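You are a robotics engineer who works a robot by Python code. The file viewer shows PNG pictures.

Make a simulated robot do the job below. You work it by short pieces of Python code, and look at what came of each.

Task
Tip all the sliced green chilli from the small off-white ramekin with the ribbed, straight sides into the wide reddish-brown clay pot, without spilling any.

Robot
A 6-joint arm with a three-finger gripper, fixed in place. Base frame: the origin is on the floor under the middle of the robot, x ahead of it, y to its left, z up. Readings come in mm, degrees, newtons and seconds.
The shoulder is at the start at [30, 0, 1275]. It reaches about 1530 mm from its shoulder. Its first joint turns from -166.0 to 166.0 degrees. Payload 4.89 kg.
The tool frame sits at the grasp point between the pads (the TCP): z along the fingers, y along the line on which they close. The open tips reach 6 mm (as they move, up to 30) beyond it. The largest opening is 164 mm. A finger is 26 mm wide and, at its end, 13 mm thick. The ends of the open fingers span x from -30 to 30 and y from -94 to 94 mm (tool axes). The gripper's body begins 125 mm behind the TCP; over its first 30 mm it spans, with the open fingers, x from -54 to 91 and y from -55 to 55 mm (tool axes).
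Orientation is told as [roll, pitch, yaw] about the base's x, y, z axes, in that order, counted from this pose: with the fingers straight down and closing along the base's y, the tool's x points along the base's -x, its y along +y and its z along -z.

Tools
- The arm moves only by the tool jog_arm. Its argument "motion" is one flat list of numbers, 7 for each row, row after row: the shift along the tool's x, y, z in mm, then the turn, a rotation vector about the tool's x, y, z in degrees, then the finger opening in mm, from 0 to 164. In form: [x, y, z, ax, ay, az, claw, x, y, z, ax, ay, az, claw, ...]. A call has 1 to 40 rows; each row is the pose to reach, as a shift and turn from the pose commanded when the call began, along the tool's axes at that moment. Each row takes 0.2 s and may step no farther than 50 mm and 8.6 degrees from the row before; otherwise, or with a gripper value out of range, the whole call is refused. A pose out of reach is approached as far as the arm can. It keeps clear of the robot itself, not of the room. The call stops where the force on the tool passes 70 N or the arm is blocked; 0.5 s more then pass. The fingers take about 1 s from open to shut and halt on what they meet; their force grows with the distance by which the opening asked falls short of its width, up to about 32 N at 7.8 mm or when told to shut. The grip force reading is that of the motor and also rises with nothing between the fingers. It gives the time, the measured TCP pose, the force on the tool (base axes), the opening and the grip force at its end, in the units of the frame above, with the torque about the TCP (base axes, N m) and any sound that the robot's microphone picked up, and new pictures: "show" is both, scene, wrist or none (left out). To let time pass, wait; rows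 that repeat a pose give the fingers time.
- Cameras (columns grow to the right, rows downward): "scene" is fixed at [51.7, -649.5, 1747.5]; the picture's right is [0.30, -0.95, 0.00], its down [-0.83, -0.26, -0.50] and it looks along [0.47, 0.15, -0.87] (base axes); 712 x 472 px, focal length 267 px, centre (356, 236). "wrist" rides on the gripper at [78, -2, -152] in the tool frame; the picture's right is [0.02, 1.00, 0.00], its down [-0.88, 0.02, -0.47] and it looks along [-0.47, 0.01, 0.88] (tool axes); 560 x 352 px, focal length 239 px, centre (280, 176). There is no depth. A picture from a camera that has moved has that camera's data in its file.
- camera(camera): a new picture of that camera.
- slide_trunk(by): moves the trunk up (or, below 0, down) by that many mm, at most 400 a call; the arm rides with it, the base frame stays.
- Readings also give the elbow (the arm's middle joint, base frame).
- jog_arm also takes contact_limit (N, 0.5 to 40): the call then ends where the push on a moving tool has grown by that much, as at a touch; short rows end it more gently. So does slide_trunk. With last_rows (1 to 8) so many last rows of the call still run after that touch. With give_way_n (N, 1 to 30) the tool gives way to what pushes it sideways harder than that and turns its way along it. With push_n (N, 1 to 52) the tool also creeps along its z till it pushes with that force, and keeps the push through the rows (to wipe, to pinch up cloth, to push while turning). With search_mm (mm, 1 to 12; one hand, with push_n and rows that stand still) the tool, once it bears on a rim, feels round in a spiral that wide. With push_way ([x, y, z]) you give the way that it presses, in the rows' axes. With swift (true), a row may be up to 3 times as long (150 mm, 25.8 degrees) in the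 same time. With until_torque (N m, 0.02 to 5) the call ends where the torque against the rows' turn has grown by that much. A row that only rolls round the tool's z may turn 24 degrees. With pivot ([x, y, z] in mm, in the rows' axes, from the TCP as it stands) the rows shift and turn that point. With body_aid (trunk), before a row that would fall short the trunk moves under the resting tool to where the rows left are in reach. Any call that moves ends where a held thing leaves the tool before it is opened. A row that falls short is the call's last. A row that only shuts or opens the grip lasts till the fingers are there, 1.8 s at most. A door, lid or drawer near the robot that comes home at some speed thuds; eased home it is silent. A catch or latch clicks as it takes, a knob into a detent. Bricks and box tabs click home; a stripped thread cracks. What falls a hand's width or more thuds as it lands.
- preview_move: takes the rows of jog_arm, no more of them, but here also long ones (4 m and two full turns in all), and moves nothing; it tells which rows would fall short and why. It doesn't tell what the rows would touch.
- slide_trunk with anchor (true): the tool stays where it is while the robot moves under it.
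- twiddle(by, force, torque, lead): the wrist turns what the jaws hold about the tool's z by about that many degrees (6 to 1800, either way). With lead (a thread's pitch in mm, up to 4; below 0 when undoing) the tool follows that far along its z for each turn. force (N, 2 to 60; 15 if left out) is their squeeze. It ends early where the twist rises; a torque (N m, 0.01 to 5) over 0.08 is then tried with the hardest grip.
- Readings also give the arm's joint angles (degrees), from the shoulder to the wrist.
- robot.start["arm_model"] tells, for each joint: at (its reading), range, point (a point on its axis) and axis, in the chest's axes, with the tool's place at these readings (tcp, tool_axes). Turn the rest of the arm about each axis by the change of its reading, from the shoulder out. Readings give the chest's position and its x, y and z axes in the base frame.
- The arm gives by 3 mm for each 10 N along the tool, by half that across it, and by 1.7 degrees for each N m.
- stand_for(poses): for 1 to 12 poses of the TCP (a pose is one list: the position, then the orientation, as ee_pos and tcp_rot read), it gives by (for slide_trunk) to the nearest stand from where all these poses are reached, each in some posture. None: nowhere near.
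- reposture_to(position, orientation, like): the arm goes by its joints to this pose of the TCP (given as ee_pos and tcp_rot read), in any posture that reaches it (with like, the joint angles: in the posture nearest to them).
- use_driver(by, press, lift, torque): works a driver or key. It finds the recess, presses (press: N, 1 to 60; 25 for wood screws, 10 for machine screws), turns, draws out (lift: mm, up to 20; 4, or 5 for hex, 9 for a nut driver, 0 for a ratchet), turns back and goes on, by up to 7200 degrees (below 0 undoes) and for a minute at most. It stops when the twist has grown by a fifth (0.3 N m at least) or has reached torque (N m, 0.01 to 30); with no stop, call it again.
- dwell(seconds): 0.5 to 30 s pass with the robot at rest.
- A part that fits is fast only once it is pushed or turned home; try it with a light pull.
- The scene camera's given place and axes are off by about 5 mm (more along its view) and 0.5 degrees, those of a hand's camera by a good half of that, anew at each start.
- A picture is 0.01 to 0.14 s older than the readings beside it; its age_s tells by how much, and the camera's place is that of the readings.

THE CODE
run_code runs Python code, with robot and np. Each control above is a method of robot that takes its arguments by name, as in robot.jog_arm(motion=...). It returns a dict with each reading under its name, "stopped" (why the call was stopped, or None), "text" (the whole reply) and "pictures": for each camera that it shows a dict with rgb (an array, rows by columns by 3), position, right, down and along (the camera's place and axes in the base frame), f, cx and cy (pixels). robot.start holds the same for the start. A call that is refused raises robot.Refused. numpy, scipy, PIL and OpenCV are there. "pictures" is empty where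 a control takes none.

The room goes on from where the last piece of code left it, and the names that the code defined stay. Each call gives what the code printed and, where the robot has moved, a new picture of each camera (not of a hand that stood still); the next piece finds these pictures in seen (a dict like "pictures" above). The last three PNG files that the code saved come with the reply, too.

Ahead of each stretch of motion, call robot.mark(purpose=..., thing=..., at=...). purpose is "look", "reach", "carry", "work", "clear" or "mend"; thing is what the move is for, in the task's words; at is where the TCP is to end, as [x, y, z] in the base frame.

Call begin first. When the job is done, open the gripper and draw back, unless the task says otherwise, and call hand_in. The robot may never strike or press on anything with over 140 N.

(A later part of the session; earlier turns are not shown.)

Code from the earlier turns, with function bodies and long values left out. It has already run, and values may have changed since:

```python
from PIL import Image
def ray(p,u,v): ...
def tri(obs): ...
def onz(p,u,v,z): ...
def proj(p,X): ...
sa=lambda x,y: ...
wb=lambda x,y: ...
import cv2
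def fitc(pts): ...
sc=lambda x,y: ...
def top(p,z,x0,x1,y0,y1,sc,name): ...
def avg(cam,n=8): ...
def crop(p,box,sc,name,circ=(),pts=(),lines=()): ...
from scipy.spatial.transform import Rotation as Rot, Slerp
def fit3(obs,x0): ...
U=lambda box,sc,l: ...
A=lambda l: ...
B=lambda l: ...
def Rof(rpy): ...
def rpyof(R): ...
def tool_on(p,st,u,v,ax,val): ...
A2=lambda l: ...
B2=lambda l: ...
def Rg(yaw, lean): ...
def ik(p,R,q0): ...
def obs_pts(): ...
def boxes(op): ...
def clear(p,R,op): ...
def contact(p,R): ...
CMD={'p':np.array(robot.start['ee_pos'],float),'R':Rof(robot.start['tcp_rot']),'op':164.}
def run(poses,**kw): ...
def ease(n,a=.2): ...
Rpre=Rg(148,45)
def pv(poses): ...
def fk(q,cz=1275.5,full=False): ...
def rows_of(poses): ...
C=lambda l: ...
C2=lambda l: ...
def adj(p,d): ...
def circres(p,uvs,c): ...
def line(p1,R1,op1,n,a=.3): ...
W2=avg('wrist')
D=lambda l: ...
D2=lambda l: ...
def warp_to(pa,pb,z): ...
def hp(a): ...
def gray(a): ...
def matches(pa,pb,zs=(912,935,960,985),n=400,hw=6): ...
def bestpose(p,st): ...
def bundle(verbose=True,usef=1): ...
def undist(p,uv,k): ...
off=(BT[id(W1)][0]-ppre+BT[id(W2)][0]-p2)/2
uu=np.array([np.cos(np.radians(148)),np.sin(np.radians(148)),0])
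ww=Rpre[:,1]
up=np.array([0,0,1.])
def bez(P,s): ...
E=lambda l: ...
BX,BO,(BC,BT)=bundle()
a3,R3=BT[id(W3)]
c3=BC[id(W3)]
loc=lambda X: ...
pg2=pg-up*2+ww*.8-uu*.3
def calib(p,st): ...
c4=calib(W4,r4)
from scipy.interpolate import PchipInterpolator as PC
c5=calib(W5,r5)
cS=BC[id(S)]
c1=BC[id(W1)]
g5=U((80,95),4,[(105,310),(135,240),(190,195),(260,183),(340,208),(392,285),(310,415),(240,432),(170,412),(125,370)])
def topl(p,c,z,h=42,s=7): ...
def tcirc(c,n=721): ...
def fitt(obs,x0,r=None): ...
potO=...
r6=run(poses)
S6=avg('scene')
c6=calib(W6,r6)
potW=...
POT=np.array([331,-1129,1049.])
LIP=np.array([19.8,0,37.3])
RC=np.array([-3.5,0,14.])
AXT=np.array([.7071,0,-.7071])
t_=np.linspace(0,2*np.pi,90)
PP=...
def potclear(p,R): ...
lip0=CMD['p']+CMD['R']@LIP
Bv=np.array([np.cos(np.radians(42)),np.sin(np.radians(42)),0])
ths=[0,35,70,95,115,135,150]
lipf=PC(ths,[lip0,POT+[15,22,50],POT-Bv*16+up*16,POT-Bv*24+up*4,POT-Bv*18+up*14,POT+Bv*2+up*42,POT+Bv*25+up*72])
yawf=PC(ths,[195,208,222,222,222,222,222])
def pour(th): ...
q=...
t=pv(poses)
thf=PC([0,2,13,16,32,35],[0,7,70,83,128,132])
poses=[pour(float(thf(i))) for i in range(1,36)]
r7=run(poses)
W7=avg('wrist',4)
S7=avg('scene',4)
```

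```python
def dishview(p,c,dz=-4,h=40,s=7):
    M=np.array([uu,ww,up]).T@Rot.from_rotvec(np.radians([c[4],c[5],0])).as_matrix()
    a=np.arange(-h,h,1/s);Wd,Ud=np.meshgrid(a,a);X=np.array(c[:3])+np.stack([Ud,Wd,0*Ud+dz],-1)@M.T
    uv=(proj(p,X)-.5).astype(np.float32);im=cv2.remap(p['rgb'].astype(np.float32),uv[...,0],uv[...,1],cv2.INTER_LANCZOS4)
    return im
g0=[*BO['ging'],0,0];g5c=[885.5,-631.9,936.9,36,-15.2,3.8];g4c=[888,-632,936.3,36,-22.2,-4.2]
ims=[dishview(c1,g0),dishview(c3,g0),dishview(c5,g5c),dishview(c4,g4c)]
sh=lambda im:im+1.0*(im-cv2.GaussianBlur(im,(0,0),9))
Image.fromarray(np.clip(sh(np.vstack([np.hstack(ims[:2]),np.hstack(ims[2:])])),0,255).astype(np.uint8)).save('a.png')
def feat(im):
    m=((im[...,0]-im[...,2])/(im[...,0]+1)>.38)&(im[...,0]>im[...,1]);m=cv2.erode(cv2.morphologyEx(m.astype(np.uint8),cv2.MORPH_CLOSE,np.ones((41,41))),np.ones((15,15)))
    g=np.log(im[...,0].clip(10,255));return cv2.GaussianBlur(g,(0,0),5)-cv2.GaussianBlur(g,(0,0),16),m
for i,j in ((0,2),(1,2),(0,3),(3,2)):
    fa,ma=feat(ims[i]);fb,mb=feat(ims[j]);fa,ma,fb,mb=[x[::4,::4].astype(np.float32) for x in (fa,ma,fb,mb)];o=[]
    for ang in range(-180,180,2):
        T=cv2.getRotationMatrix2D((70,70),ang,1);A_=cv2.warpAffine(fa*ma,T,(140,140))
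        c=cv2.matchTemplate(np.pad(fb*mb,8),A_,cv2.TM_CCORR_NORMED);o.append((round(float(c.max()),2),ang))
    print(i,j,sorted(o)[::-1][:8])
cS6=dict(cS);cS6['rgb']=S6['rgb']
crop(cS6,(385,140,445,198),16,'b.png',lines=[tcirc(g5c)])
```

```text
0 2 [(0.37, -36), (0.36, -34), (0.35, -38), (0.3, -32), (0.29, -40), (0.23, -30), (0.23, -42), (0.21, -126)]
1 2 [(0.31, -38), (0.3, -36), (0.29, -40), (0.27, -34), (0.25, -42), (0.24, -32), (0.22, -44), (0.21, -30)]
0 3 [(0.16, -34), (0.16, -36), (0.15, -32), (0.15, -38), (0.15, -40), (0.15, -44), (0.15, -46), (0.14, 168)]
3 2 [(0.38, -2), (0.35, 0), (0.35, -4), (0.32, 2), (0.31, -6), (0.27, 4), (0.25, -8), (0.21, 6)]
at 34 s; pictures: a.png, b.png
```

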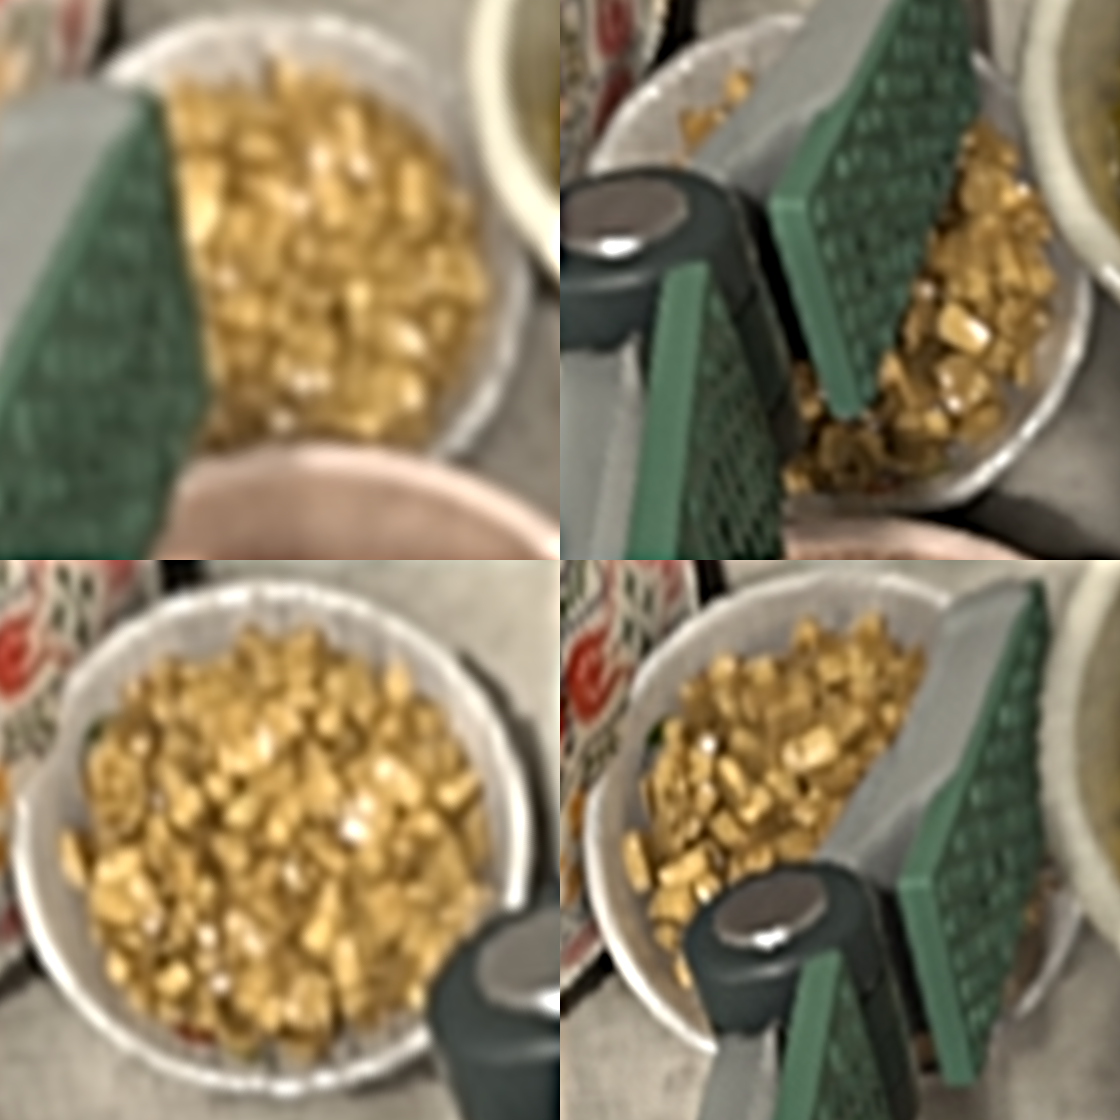

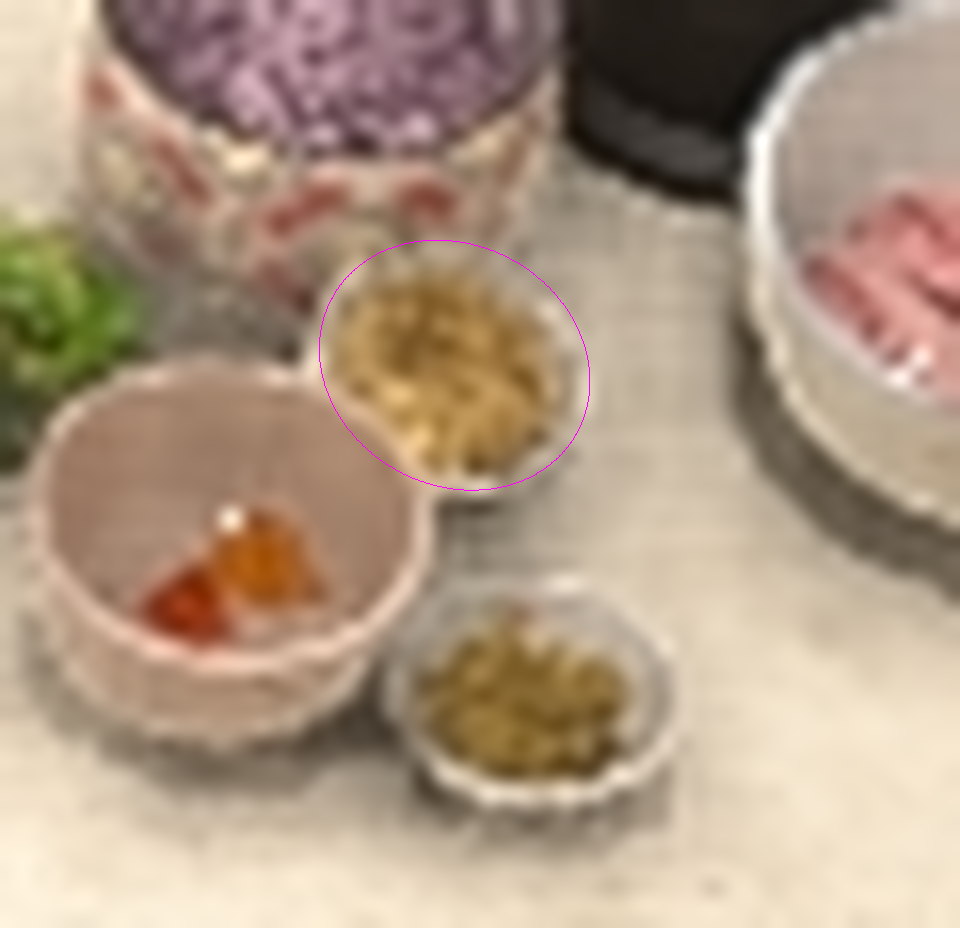

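```python
c2=BC[id(W2)]
mo2=U((0,0),2,[(244,45),(255,85),(300,118),(360,131),(430,112),(472,70),(482,30)])
mo1=U((160,20),5,[(0,55),(60,130),(190,173),(320,150),(410,80),(440,15)])
mo5=np.array([(44,12),(55,36),(85,54),(110,56),(140,42),(160,15)])
print('mortar',fit3([(c2,mo2),(c1,mo1),(c5,mo5)],[1040,-660,1000,55]))
gl2=U((0,0),2,[(210,408),(150,430),(105,480),(86,545),(98,610),(135,650),(180,660)])
glS=U((365,110),10,[(120,368),(85,410),(72,450)])
gl1=np.array([(125,172),(108,195),(106,215),(116,235),(135,244)])
print('glass',fit3([(c2,gl2),(cS,glS),(c1,gl1)],[870,-500,965,60]))
for z in (950,965,980):print(z,fitc([onz(c2,u,v,z) for u,v in gl2])[:2])
# finger back profile (x=+13 face of the single finger)
for x,y in [(200,372),(185,420),(100,500),(10,580)]: print(tool_on(c3,{'tcp_rot':rpyof(R3),'ee_pos':a3},175+x/6,85+y/6,0,12.5))
print('knuckle',tool_on(c3,{'tcp_rot':rpyof(R3),'ee_pos':a3},143.5,194,0,14),tool_on(c3,{'tcp_rot':rpyof(R3),'ee_pos':a3},163,190,0,15))
ZC=909;O=BO['ram'][:3].copy();Lm=np.array([uu,ww,up]).T
OBS={k:(*v[:3],v[3]+(1.3 if k=='meat' else .5)) for k,v in BO.items() if k not in('ram','ging')};OBS['onion']=(965,-574.6,977,62);OBS['ging']=(886,-631.5,934,36)
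OP,ON=obs_pts();TIP=28.5
def ramclear(p,R):
    q=(OP-p)@R-RC;h=q@AXT;rr=np.linalg.norm(q-np.outer(h,AXT),axis=1);rad=np.where(h>-7,35.3,32.5)
    d=np.hypot(np.maximum(rr-rad,0),np.maximum(np.maximum(h,-34-h),0));i=d.argmin();return round(float(d[i]),1),str(ON[i])
for k in [(12,75,60),(6,66,40),(2,58,25),(0,50,13),(-1,44,4),(-1,43,0),(-2,42,0)]:
    p=pg2+off+Lm@k;c=clear(p,Rpre,68);c8=clear(p,Rpre,80);print(k,ramclear(p,Rpre),round(c[0],1),c[1],round(c8[0],1),c8[1])
```

```text
mortar (array([1055.4, -683.1,  991.1,   63. ]), 1.47)
glass (array([ 865. , -516.1,  968.8,   51.4]), 0.99)
950 (array([ 871.5, -504.4]), np.float64(55.7))
965 (array([ 866.9, -513.3]), np.float64(52.2))
980 (array([ 862.3, -522.2]), np.float64(48.7))
[ 12.5 -51.8  14. ]
[ 12.5 -49.7  -0.8]
[ 12.5 -52.7 -21.3]
[ 12.5 -55.5 -37.7]
knuckle [ 14.  -65.3 -52.7] [ 15.  -56.8 -50.4]
(12, 75, 60) (21.2, 'meat') 34.8 meat 34.7 meat
(6, 66, 40) (9.6, 'meat') 17.5 meat 17.5 meat
(2, 58, 25) (8.5, 'd2') 14.5 meat 14.7 meat
(0, 50, 13) (5.4, 'd2') 15.0 meat 15.7 meat
(-1, 44, 4) (4.1, 'd2') 8.4 counter 8.4 counter
(-1, 43, 0) (3.7, 'd2') 4.4 counter 4.4 counter
(-2, 42, 0) (4.3, 'd2') 4.4 counter 4.4 counter
at 34 s; pictures: none, as the robot has not moved
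```

```python
pa=CMD['p'].copy();pb=pg2+Lm@[9,70,48]
n=32;sp=ease(n,.35);tf=PC([0,2,20,24,32],[132,124,12,0,0]);poses=[]
for i,s in enumerate(sp):
    p=bez([pa,pa+[25,25,85],pb+[-130,-110,110],pb],s)
    poses.append((p,Rg(222+(148-222)*s,45-float(tf(i+1))),57.))
q=r7['joint angles'];mc=[]
for p,R,o in poses:
    q,c=ik(p,R,q);w=p-297*R[:,2]
    ck=min(np.hypot(*((p-d*R[:,2])[:2]-[750,-1100])) for d in (0,100,200,297))
    mc.append((*potclear(p,R),round(ck)))
print(mc);print(rows_of(poses)[1]);t=pv(poses);print(t)
assert t.startswith('every') and np.min(mc,0)[0]>=25 and np.min(mc,0)[1]>=25 and np.min(mc,0)[2]>230 and rows_of(poses)[1][1]<8.55
robot.mark(purpose='carry',thing='empty off-white ramekin, back to the counter',at=pb.round(1).tolist())
r8=run(poses)
W8=avg('wrist');S8=avg('scene');c8=calib(W8,r8)
crop(c8,(0,60,360,352),3,'a.png',circ=list(OBS.values()),lines=[tcirc(g5c)])
crop(S8,(440,230,680,430),5,'b.png')
```

```text
[(34, 89, 258), (39, 88, 256), (45, 88, 252), (52, 86, 247), (59, 84, 242), (61, 81, 237), (59, 75, 233), (56, 67, 232), (52, 57, 234), (53, 49, 238), (56, 38, 246), (66, 32, 255), (68, 46, 266), (72, 65, 279), (89, 86, 265), (115, 113, 253), (147, 145, 245), (171, 180, 243), (196, 217, 245), (215, 255, 253), (237, 292, 265), (262, 325, 279), (287, 354, 294), (312, 378, 308), (334, 398, 322), (354, 415, 333), (371, 429, 343), (384, 440, 351), (394, 448, 357), (401, 453, 361), (406, 457, 363), (407, 458, 364)]
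[37.1  8. ]
every row is in reach
time_s: 40.4
ee_pos: [808.2, -740.9, 1002.9]
tcp_rot: [0.0, 45.2, 148.4]
wrist_force: [0.0, 0.4, -0.8]
wrist_torque: [0.0, -0.02, -0.04]
opening: 67.9
grip_force: 31.0
joint angles: [46.5, 49.7, 0.0, 144.7, 14.5, 46.7, 159.4]
elbow: [340.9, -327.1, 1657.6]
joints allow a turn about the tool's z of: [10.0, -330.0]
trunk travel left (down, up): [-322.0, 68.0]
chest position: [0.1, -0.3, 1274.5]
chest axes: [[1.0, 0.0001, 0.0], [-0.0001, 1.0, 0.0], [0.0, 0.0, 1.0]]
cmd [ 807.4 -740.3 1003. ] [  0.  45. 148.]
at 40 s; pictures: scene, wrist, a.png, b.png
```

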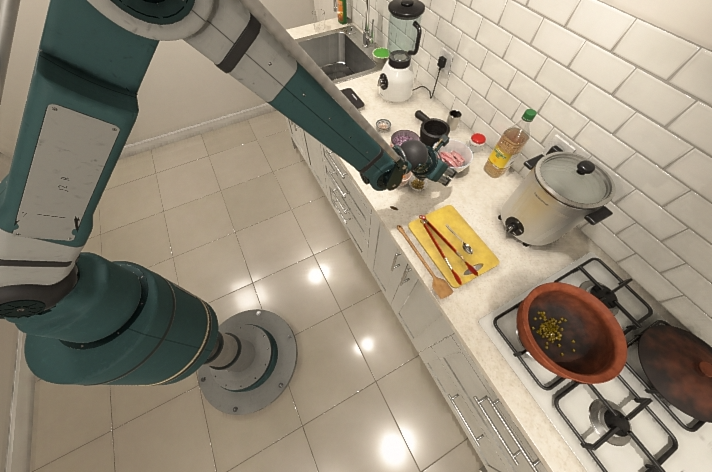

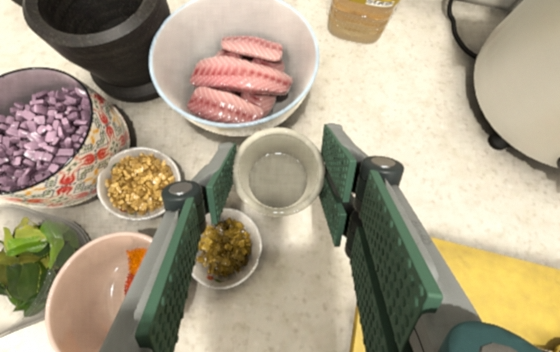

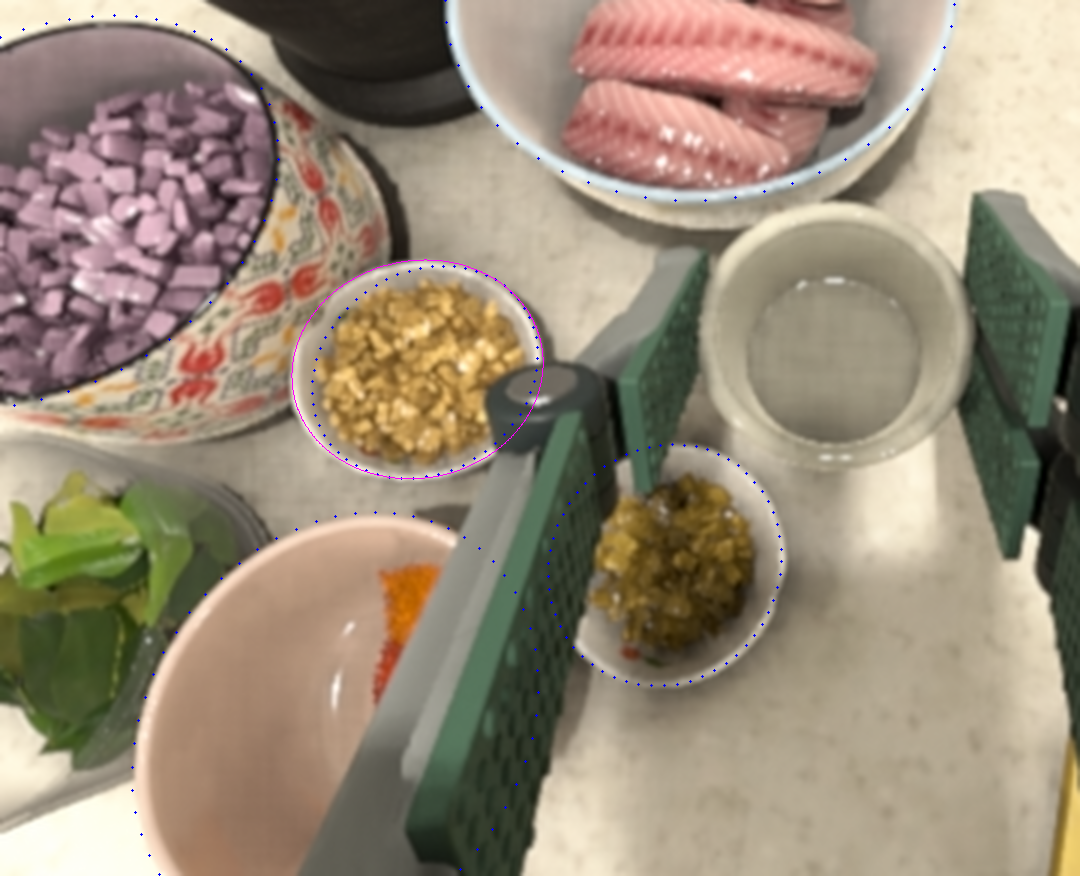

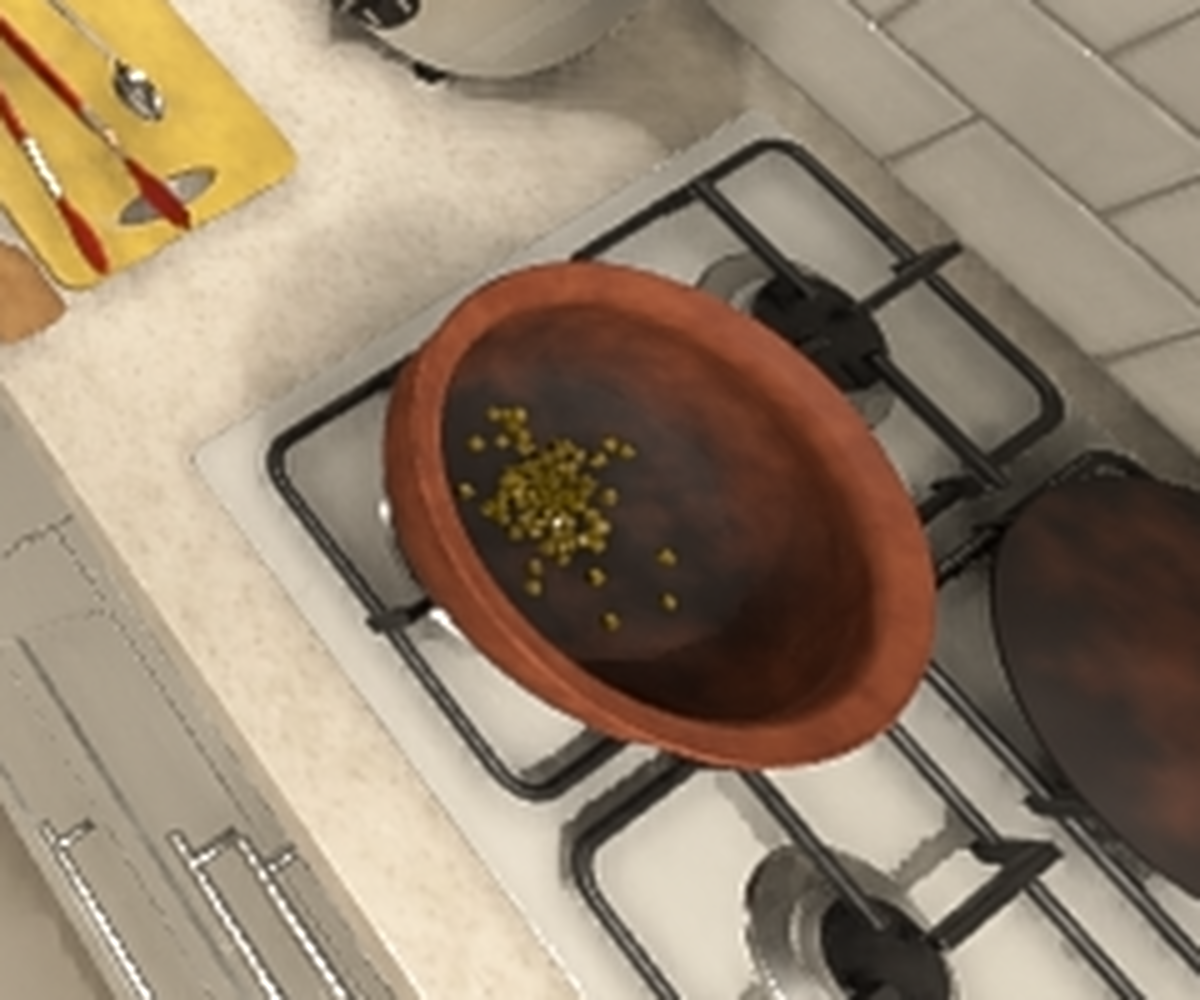

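```python
f=PC([0,2,7,10,13,16],np.array([[9,70,48],[7.5,68,43],[2,57,24],[-.5,48.5,11.5],[-1.3,43.5,3],[-1.3,42.5,-.3]]))
poses=[(pg2+Lm@f(i),Rpre,57.) for i in range(1,17)]
robot.mark(purpose='carry',thing='empty off-white ramekin, onto the counter',at=poses[-1][0].round(1).tolist())
r9=run(poses,contact_limit=5)
W9=avg('wrist');c9=calib(W9,r9)
crop(c9,(0,60,360,352),3,'a.png',circ=list(OBS.values()),lines=[tcirc(g5c)])
crop(c9,(90,115,220,235),8,'b.png')
```

```text
time_s: 44.0
ee_pos: [830.9, -721.9, 954.9]
tcp_rot: [0.3, 45.2, 148.4]
wrist_force: [-2.6, -0.4, 3.5]
wrist_torque: [-0.13, 0.09, -0.09]
opening: 67.9
grip_force: 31.1
joint angles: [44.4, 53.7, 0.0, 147.5, 12.4, 46.2, 162.2]
elbow: [374.7, -334.3, 1626.0]
joints allow a turn about the tool's z of: [10.0, -330.0]
trunk travel left (down, up): [-322.0, 68.0]
chest position: [-0.0, -0.2, 1274.6]
chest axes: [[1.0, 0.0, 0.0001], [0.0, 1.0, -0.0001], [-0.0001, 0.0001, 1.0]]
cmd [ 830.7 -722.5  954.7] [  0.  45. 148.]
at 44 s; pictures: scene, wrist, a.png, b.png
```

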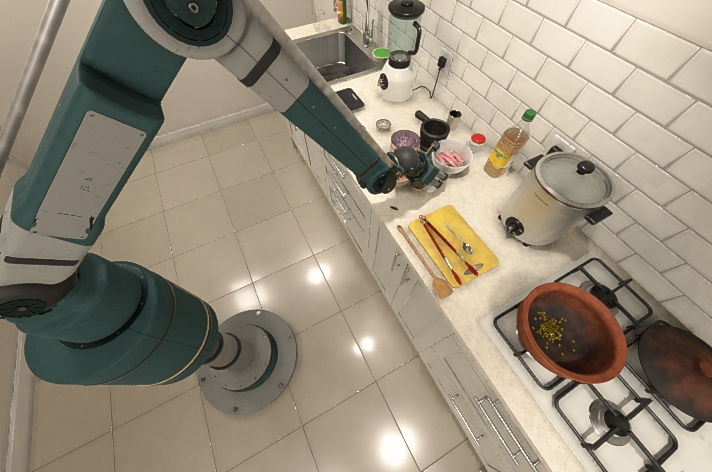

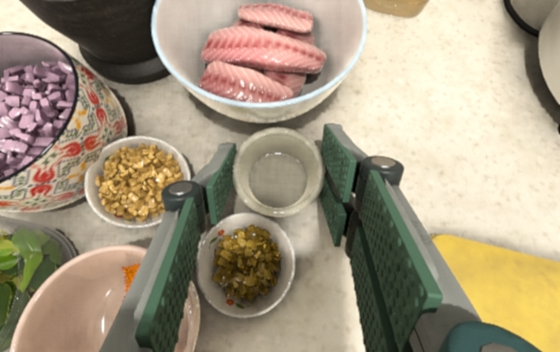

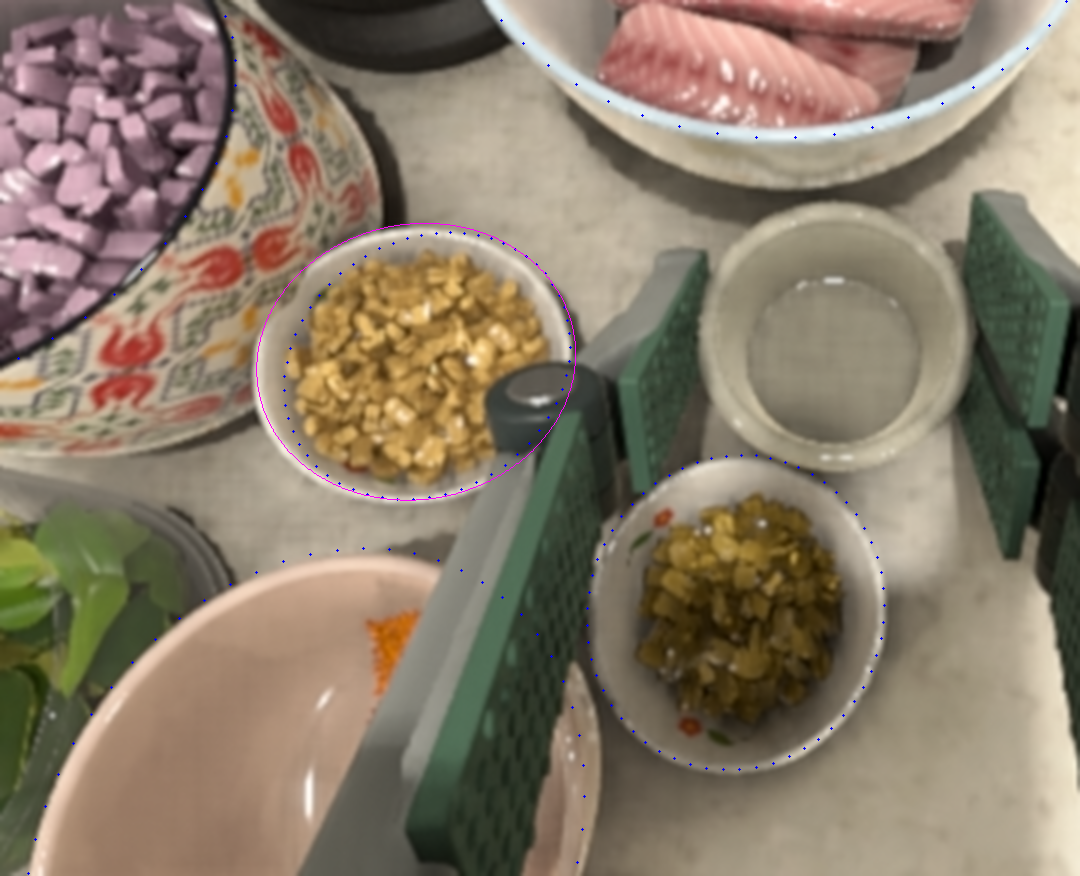

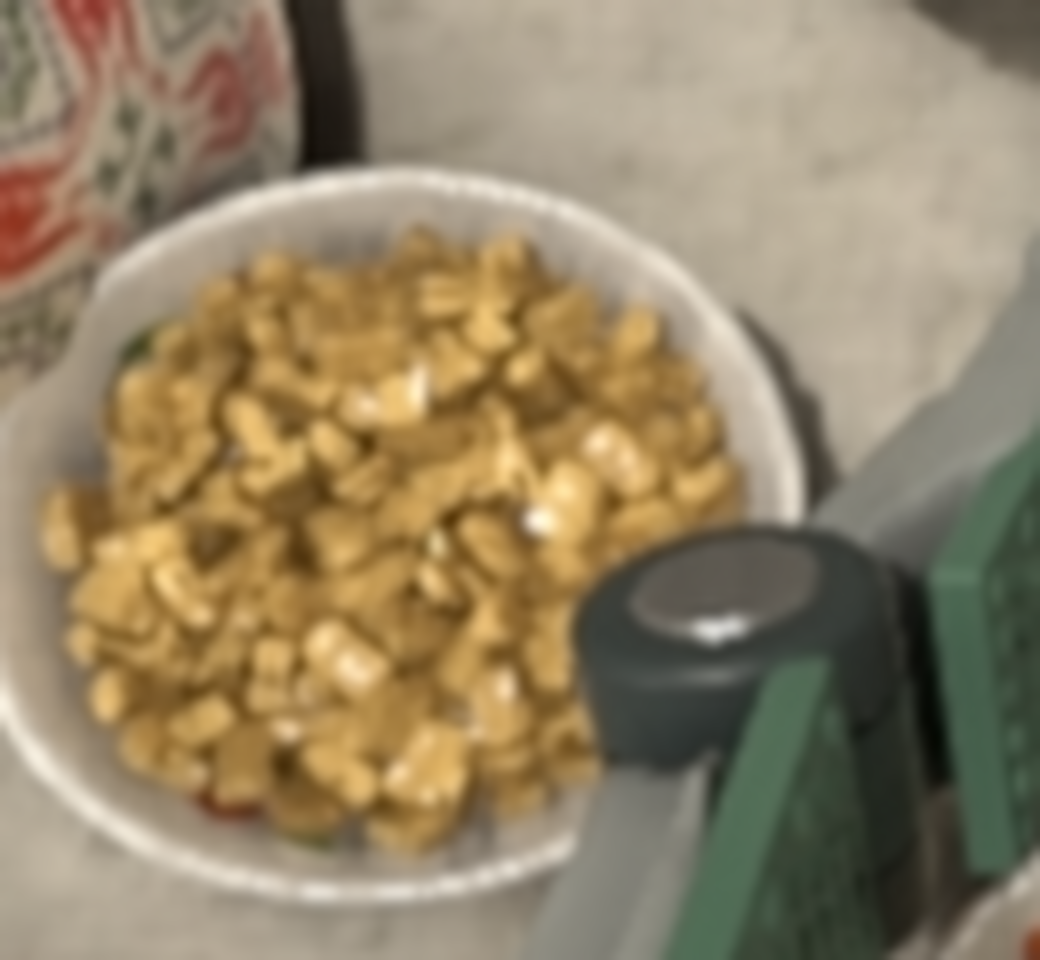

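```python
g9=U((90,115),8,[(110,265),(200,210),(300,178),(410,166),(540,188),(660,250),(750,345),(797,450),(804,510),(570,853),(480,888),(360,903),(230,888),(120,843),(40,770),(5,715)])
g9=np.vstack([g9,U((0,60),3,[(255,370),(262,325)])])
g8=U((0,60),3,[(292,378),(302,328),(350,280),(420,261),(490,277),(530,312),(542,355),(490,458),(410,480),(340,460),(305,422)])
GT=fitt([(c5,g5),(c8,g8),(c9,g9)],[886,-631,935,36,-15,0]);print(GT);G=GT[0]
print(fitt([(c9,g9)],[886,-631,935,36,-15,0],35.7))
rim=tcirc(G,73);print('rim z',rim[:,2].min(),rim[:,2].max())
OBS.pop('ging',None);OBS['ram']=(*(O+Lm@[-1.3,42.5,0]),35.3);OBS['mortar']=(1055,-683,1000,65);OBS['glass']=(866,-515,972,55);OBS['pink']=(797.9,-588.3,960,50)
def obs_pts():
    P=[];N=[];t=np.linspace(0,2*np.pi,160,endpoint=False)
    for k,(x,y,z,r) in OBS.items():
        prof=((1,1),(1,.8),(1,.6),(.97,.4),(.85,.2),(.7,1),(.4,1)) if k in('onion','ram','mortar','glass','pink') else ((1,1),(.96,.75),(.88,.5),(.72,.25),(.7,.95),(.4,.95))
        for f,g in prof:
            P.append(np.c_[x+r*f*np.cos(t),y+r*f*np.sin(t),np.full(len(t),ZC+(z-ZC)*g)]);N+=[k]*len(t)
    P=np.vstack(P);k=np.hypot(P[:,0]-870,P[:,1]+650)<160
    return P[k],np.array(N)[k]
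OP,ON=obs_pts()
def boxes(op):
    h=op/2
    return [((-13,-h-13,-20),(13,-h,TIP)),((-30,h,-20),(30,h+13,TIP)),((-13,-h-16,-42),(13,-h,-20)),((-30,h,-42),(30,h+16,-20)),((-15,-h-24,-125),(15,-h,-38)),((-32,h,-125),(32,h+24,-38)),((-54,-55,-250),(91,55,-125))]
def clr(p,R,op):
    Q=(OP-p)@R;D=np.min([np.linalg.norm(np.maximum(np.maximum(np.array(lo)-Q,Q-np.array(hi)),0),axis=1) for lo,hi in boxes(op)],0)
    o={str(k):round(float(D[ON==k].min()),1) for k in set(ON)}
    o['ctr']=round(float(min((p+R@np.array([a,b,hi[2]]))[2] for lo,hi in boxes(op)[:2] for a in (lo[0],hi[0]) for b in (lo[1],hi[1]))-ZC),1)
    return dict(sorted([(k,v) for k,v in o.items() if v<15],key=lambda kv:kv[1]))
Rh=lambda yaw,lean=0,roll=0:Rof([roll,lean,yaw])
for yaw in (170,175,180,185,190,195,200,205):
    for roll in (0,5):
        R=Rh(yaw,0,roll);p=G[:3]-R@[0,0,8]
        print(yaw,roll,R[:,2].round(2),clr(p,R,82))
```

```text
(array([ 885.5, -630.9,  935.9,   35.9,  -16.6,    4.4]), array([  8.7, -63.3, 935.9]), 0.66)
(array([ 885. , -630.4,  936.5,   35.7,  -15.6,    5.5]), array([  9.3, -63.4, 936.5]), 0.26)
rim z 925.3001409683675 946.4998590316325
170 0 [ 0.  0. -1.] {'onion': 0.0, 'glass': 4.9, 'meat': 5.1, 'ctr': 6.4, 'ram': 12.6}
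170 5 [-0.02 -0.09 -1.  ] {'onion': 0.0, 'ctr': 1.8, 'glass': 1.9, 'meat': 8.5, 'ram': 11.7}
175 0 [ 0.  0. -1.] {'onion': 0.0, 'glass': 4.1, 'meat': 5.1, 'ctr': 6.4, 'ram': 10.5}
175 5 [-0.01 -0.09 -1.  ] {'onion': 0.0, 'glass': 1.2, 'ctr': 1.8, 'meat': 8.4, 'ram': 9.7}
180 0 [ 0.  0. -1.] {'glass': 4.3, 'onion': 4.5, 'meat': 5.1, 'ctr': 6.4, 'ram': 9.4}
180 5 [-0.   -0.09 -1.  ] {'glass': 0.9, 'ctr': 1.8, 'onion': 2.5, 'ram': 8.6, 'meat': 9.2}
185 0 [ 0.  0. -1.] {'meat': 5.1, 'glass': 5.2, 'ctr': 6.4, 'onion': 8.6, 'ram': 9.4}
185 5 [ 0.01 -0.09 -1.  ] {'glass': 1.8, 'ctr': 1.8, 'onion': 7.1, 'ram': 8.7, 'meat': 10.6}
190 0 [ 0.  0. -1.] {'meat': 5.3, 'glass': 5.5, 'ctr': 6.4, 'ram': 10.5, 'onion': 12.1}
190 5 [ 0.02 -0.09 -1.  ] {'ctr': 1.8, 'glass': 2.1, 'ram': 10.0, 'onion': 11.2, 'meat': 12.1}
195 0 [ 0.  0. -1.] {'glass': 5.0, 'meat': 6.3, 'ctr': 6.4, 'pink': 11.4, 'ram': 12.6}
195 5 [ 0.02 -0.08 -1.  ] {'glass': 1.6, 'ctr': 1.8, 'pink': 10.8, 'ram': 12.2, 'meat': 13.2}
200 0 [ 0.  0. -1.] {'glass': 4.2, 'ctr': 6.4, 'meat': 6.9, 'pink': 7.1}
200 5 [ 0.03 -0.08 -1.  ] {'glass': 0.8, 'ctr': 1.8, 'pink': 5.8, 'meat': 13.9}
205 0 [ 0.  0. -1.] {'pink': 3.1, 'glass': 4.2, 'ctr': 6.4, 'meat': 6.9}
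205 5 [ 0.04 -0.08 -1.  ] {'pink': 1.1, 'glass': 1.3, 'ctr': 1.8, 'meat': 13.8}
at 44 s; pictures: none, as the robot has not moved
```

```python
def enh(p,k=3):
    q=dict(p);a=p['rgb'].astype(np.float32);q['rgb']=150+k*(a-cv2.GaussianBlur(a,(0,0),4));return q
crop(enh(c2,5),(20,180,200,345),6,'a.png',circ=[(865,-516,969,51.4)])
crop(enh(c3,4),(0,185,170,352),6,'b.png',circ=[(865,-516,969,51.4)])
crop(enh(c1,5),(90,145,220,260),8,'c.png',circ=[(865,-516,969,51.4)])
```

```text
at 44 s; pictures: a.png, b.png, c.png
```

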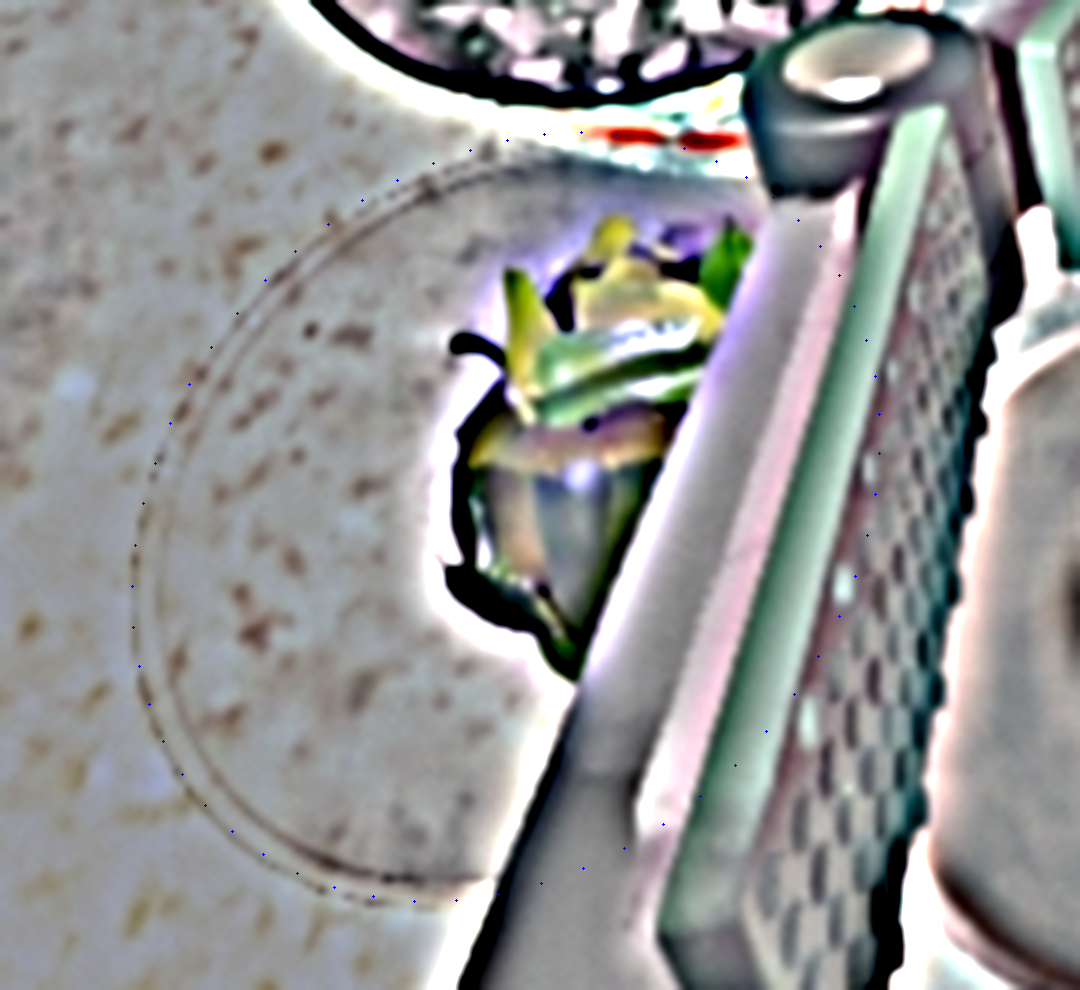

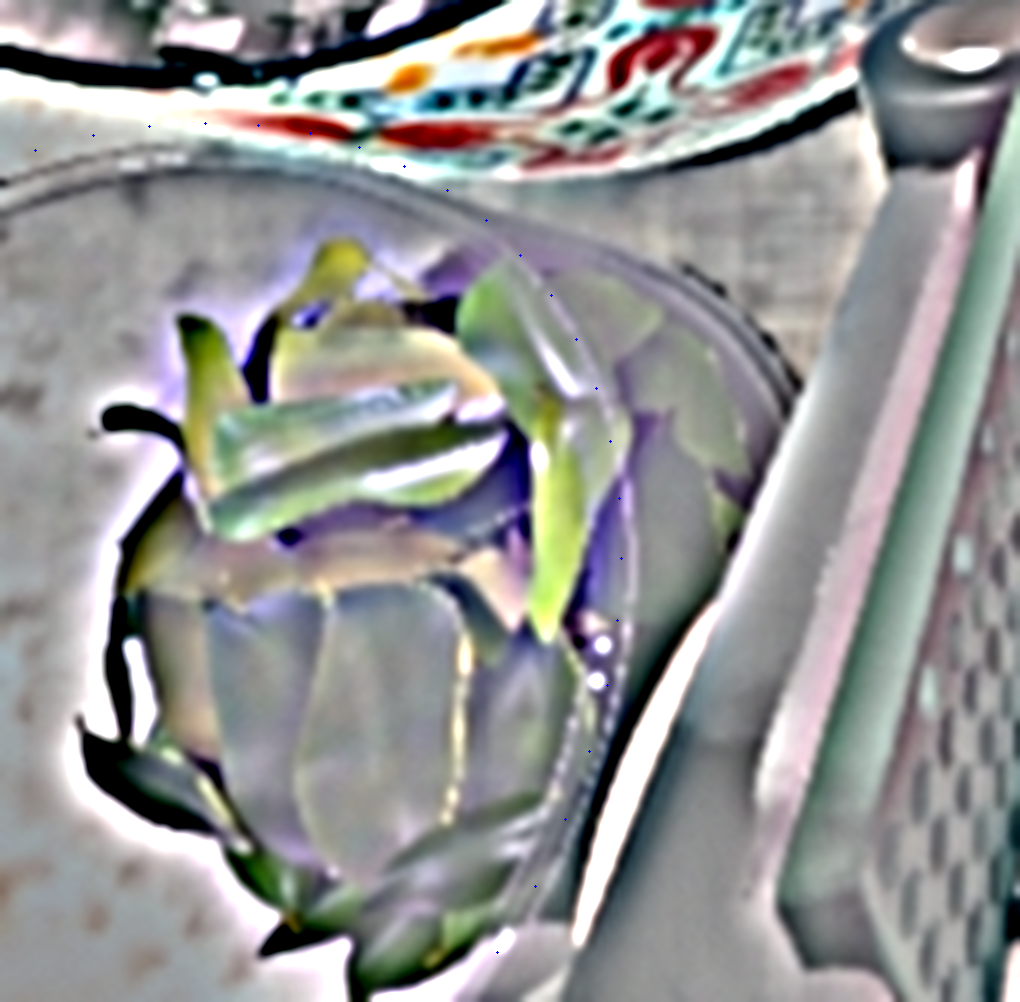

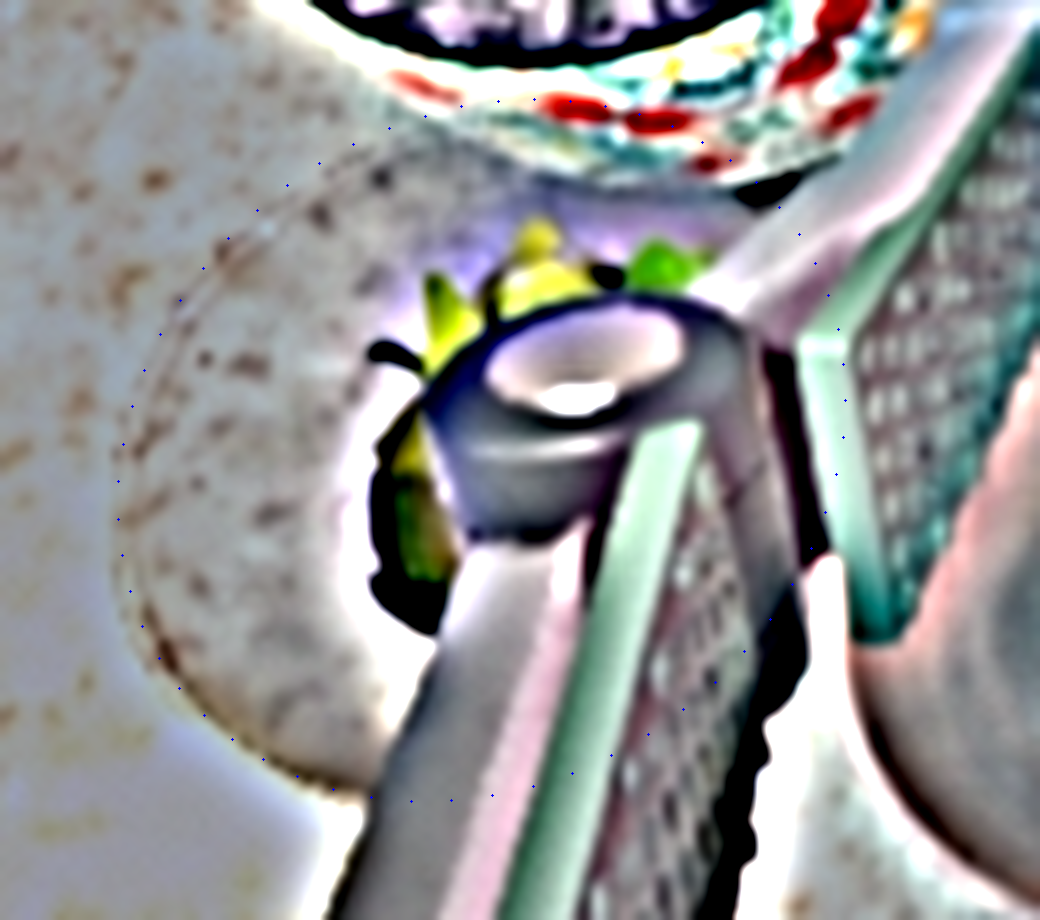

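```python
gl2=U((20,180),6,[(500,150),(400,187),(290,260),(190,390),(135,560),(142,690),(200,805),(300,878),(400,905)])
gl3=U((0,185),6,[(5,182),(150,148),(300,158),(420,200),(520,262),(600,370),(632,480),(630,630),(590,770),(535,900)])
gl1=U((90,145),8,[(330,170),(225,250),(150,365),(112,510),(135,630),(200,725),(340,797)])
gf=fit3([(c2,gl2),(c3,gl3),(c1,gl1)],[865,-516,968,52]);print(gf)
OBS['glass']=(*gf[0][:3],gf[0][3]+1);OP,ON=obs_pts()
nrm=Lm@Rot.from_rotvec(np.radians([G[4],G[5],0])).as_matrix()[:,2];lv=np.cross(nrm,up);lv=lv/np.linalg.norm(lv)*np.arccos(nrm[2]);print(nrm,np.degrees(np.linalg.norm(lv)))
GC=np.array([885.3,-630.7,936.])
def mn(p,R,op):
    o=clr(p,R,op);return min(o.values()) if o else 15
kk=np.hypot(OP[:,0]-GC[0],OP[:,1]-GC[1])<95;OPs=OP[kk]
def mn(p,R,op):
    Q=(OPs-p)@R;d=min(np.linalg.norm(np.maximum(np.maximum(np.array(lo)-Q,Q-np.array(hi)),0),axis=1).min() for lo,hi in boxes(op)[:6])
    h=op/2;c=(np.array([(a,b,TIP) for a,b in((13,-h),(-13,-h),(13,-h-13),(-13,-h-13),(30,h),(-30,h),(30,h+13),(-30,h+13))])@R.T+p)[:,2].min()-ZC
    return min(d,c+1)
def mend(x):
    Ra=Rh(*x[:3]);pa=GC-Ra@[0,0,15.5]
    dR=Rot.from_euler('z',x[5],degrees=True).as_matrix()@Rot.from_rotvec(lv*x[6]).as_matrix()
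    cb=GC+[x[3],x[4],-6*x[6]];Rb=dR@Ra;pb=cb-Rb@[0,0,15.5];flat=cb[:2]-22*(dR@nrm)[:2]
    dc=min(np.hypot(*(flat-OBS[k][:2]))-OBS[k][3]-36 for k in('onion','pink','ram','d2'))
    return pa,Ra,pb,Rb,mn(pa,Ra,81),mn(pb,Rb,80),dc
def cost(x):
    m=mend(x);return -(min(m[4],m[5],m[6],4.5)*4+.4*x[5]+5*x[6]+.1*(min(m[4],8)+min(m[5],8)))
from scipy.optimize import differential_evolution as de
s=de(cost,[(172,190),(-5,15),(-10,5),(-12,3),(-14,2),(20,36),(.3,1)],maxiter=35,popsize=10,seed=1,polish=False)
MX=s.x;print(MX.round(2));m=mend(MX);print(m[0],rpyof(m[1]),m[2],rpyof(m[3]),m[4:]);print(clr(m[0],m[1],81),clr(m[2],m[3],80))
```

```text
(array([ 865.2, -512.8,  964.3,   52. ]), 0.9)
[-0.21539684 -0.20194978  0.95541639] 17.173234989366453
[178.28   5.1   -4.73   2.29 -13.21  27.91   0.8 ]
[ 883.88987308 -631.93588182  951.38616711] [ -4.72829868   5.0970187  178.2789    ] [ 888.13020823 -642.1433334   946.57381957] [   4.98240142   -4.69701852 -153.77431412] (np.float64(4.5056242256446914), np.float64(4.5073013336077), np.float64(4.770706786023766))
{'onion': 4.5, 'meat': 4.7, 'ctr': 7.0, 'ram': 9.0, 'glass': 11.9} {'ctr': 3.6, 'meat': 4.5, 'pink': 5.6}
at 44 s; pictures: none, as the robot has not moved
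```

```python
def mend(x):
    Ra=Rh(*x[:3]);nt=Ra.T@nrm;zc=19-36*abs(nt[1]);pa=GC-Ra@[0,0,zc]
    Rb=Rh(x[0]+x[5],x[6],x[7]);nb=Rb@nt;tl=np.arccos(nb[2])
    cb=np.array([GC[0]+x[3],GC[1]+x[4],929.5+23*np.sin(tl)]);pb=cb-Rb@[0,0,zc];flat=cb[:2]-22*nb[:2]
    dc=min(np.hypot(*(flat-OBS[k][:2]))-OBS[k][3]-36 for k in('onion','pink','ram','d2'))
    return pa,Ra,pb,Rb,mn(pa,Ra,81),mn(pb,Rb,80),dc,np.degrees(tl),zc,flat
def cost(x):
    m=mend(x);return -(min(m[4],m[5],m[6],4.8)*5+.4*x[5]-.35*m[7]+.1*(min(m[4],8)+min(m[5],8)))
s=de(cost,[(172,190),(-5,15),(-5,6),(-10,5),(-16,2),(20,36),(-10,5),(-3,10)],maxiter=60,popsize=10,seed=2,polish=False)
MX=s.x;print(MX.round(2));m=mend(MX);print(m[0],rpyof(m[1]),m[2],rpyof(m[3]),m[4:]);print(clr(m[0],m[1],81),clr(m[2],m[3],80))
print([min(clr(m[0]+up*h,m[1],81).values(),default=15) for h in range(0,80,8)],[min(clr(m[2]+up*h,m[3],80).values(),default=15) for h in range(0,80,8)])
print([min(clr(m[0]-m[1][:,2]*h,m[1],81).values(),default=15) for h in range(0,80,8)],[min(clr(m[2]-m[3][:,2]*h,m[3],80).values(),default=15) for h in range(0,80,8)])
```

```text
[178.81   8.46  -4.96   2.13 -11.1   29.36  -5.83   3.34]
[ 883.12776572 -631.92229359  950.42610298] [ -4.96480675   8.46300057 178.81412716] [ 888.33261009 -640.34482541  945.6838544 ] [   3.33694652   -5.83498716 -151.82825268] (np.float64(5.322300931957299), np.float64(4.897461019952884), np.float64(5.051610917878264), np.float64(4.100283991986081), np.float64(14.63984462560564), array([ 886.12190989, -640.91652444]))
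{'ctr': 4.3, 'onion': 5.3, 'meat': 5.5, 'ram': 8.5, 'glass': 12.0} {'ctr': 4.0, 'pink': 4.9, 'meat': 4.9}
[4.3, 4.3, 3.1, 3.8, 2.8, 3.6, 2.4, 7.8, 13.6, 15] [4.0, 4.6, 4.4, 4.0, 4.1, 4.2, 5.1, 4.8, 9.4, 15]
[4.3, 5.5, 5.6, 6.7, 7.7, 8.2, 8.2, 8.2, 11.7, 15] [4.0, 4.9, 4.9, 4.9, 5.3, 5.7, 6.8, 8.0, 12.1, 15]
at 44 s; pictures: none, as the robot has not moved
```

```python
mpa,mRa,mpb,mRb=m[:4]
pc=CMD['p'].copy();pbk=pc+uu*20+up*26-ww*0
poses=[(pc+up*.5,Rpre,70.),(pc+up*.7,Rpre,77.),(pc+up*.7,Rpre,81.),(pc+up*1+uu*.3,Rpre,81.)]
pre=mpa-mRa[:,2]*72-off
sl=Slerp([0,1],Rot.from_matrix([Rpre,mRa]))
l=lambda X:Lm.T@(X-pc)
f=PC([0,2,5,8,12,16],np.array([[.3,0,1],[4,0,6],[16,0,30],[20,-12,66],[16,-72,84],l(pre)]));fr=PC([0,4,6,13,16],[0,0,.08,.88,1])
tr=[(pc+Lm@f(i),sl(float(np.clip(fr(i),0,1))).as_matrix(),81.) for i in range(1,17)]
for p,R,o in tr:print(p.round(),clr(p+off,R,o))
print(rows_of(poses+tr)[1]);t=pv(poses+tr);print(t)
assert t.startswith('every') and rows_of(poses+tr)[1][1]<8.55 and min(min(clr(p+off,R,o).values(),default=15) for p,R,o in tr)>3.5
robot.mark(purpose='mend',thing='let go of the ramekin, then go to the nudged small dish beside it',at=pre.round(1).tolist())
r10=run(poses+tr)
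W10=avg('wrist');c10=calib(W10,r10)
crop(c10,(120,40,440,330),4,'a.png',circ=list(OBS.values()),lines=[tcirc(G)])
```

```text
[ 829. -722.  957.] {'ram': 4.7, 'ctr': 6.8}
[ 827. -720.  961.] {'ram': 4.7, 'ctr': 10.1}
[ 824. -718.  966.] {'ram': 4.7}
[ 820. -716.  975.] {'ram': 6.2}
[ 817. -714.  985.] {'ram': 11.3}
[ 816. -711.  997.] {}
[ 818. -707. 1011.] {}
[ 820. -702. 1021.] {}
[ 826. -692. 1027.] {}
[ 837. -678. 1033.] {}
[ 847. -663. 1037.] {}
[ 855. -653. 1039.] {}
[ 860. -647. 1038.] {}
[ 865. -642. 1034.] {}
[ 869. -639. 1029.] {}
[ 872. -638. 1022.] {}
[18.7  7. ]
every row is in reach
time_s: 49.3
ee_pos: [872.1, -636.0, 1020.3]
tcp_rot: [-4.8, 8.7, 178.8]
wrist_force: [0.2, 0.6, -0.4]
wrist_torque: [-0.01, 0.01, 0.0]
opening: 80.7
grip_force: 0.1
joint angles: [39.7, 54.4, 0.0, 124.1, 9.3, 86.2, 140.9]
elbow: [401.2, -307.8, 1621.3]
joints allow a turn about the tool's z of: [30.0, -310.0]
trunk travel left (down, up): [-322.0, 68.0]
chest position: [0.2, -0.3, 1274.5]
chest axes: [[1.0, 0.0, -0.0001], [0.0, 1.0, 0.0], [0.0001, 0.0, 1.0]]
cmd [ 871.5 -637.7 1021.6] [ -5.    8.5 178.8]
at 49 s; pictures: scene, wrist, a.png
```

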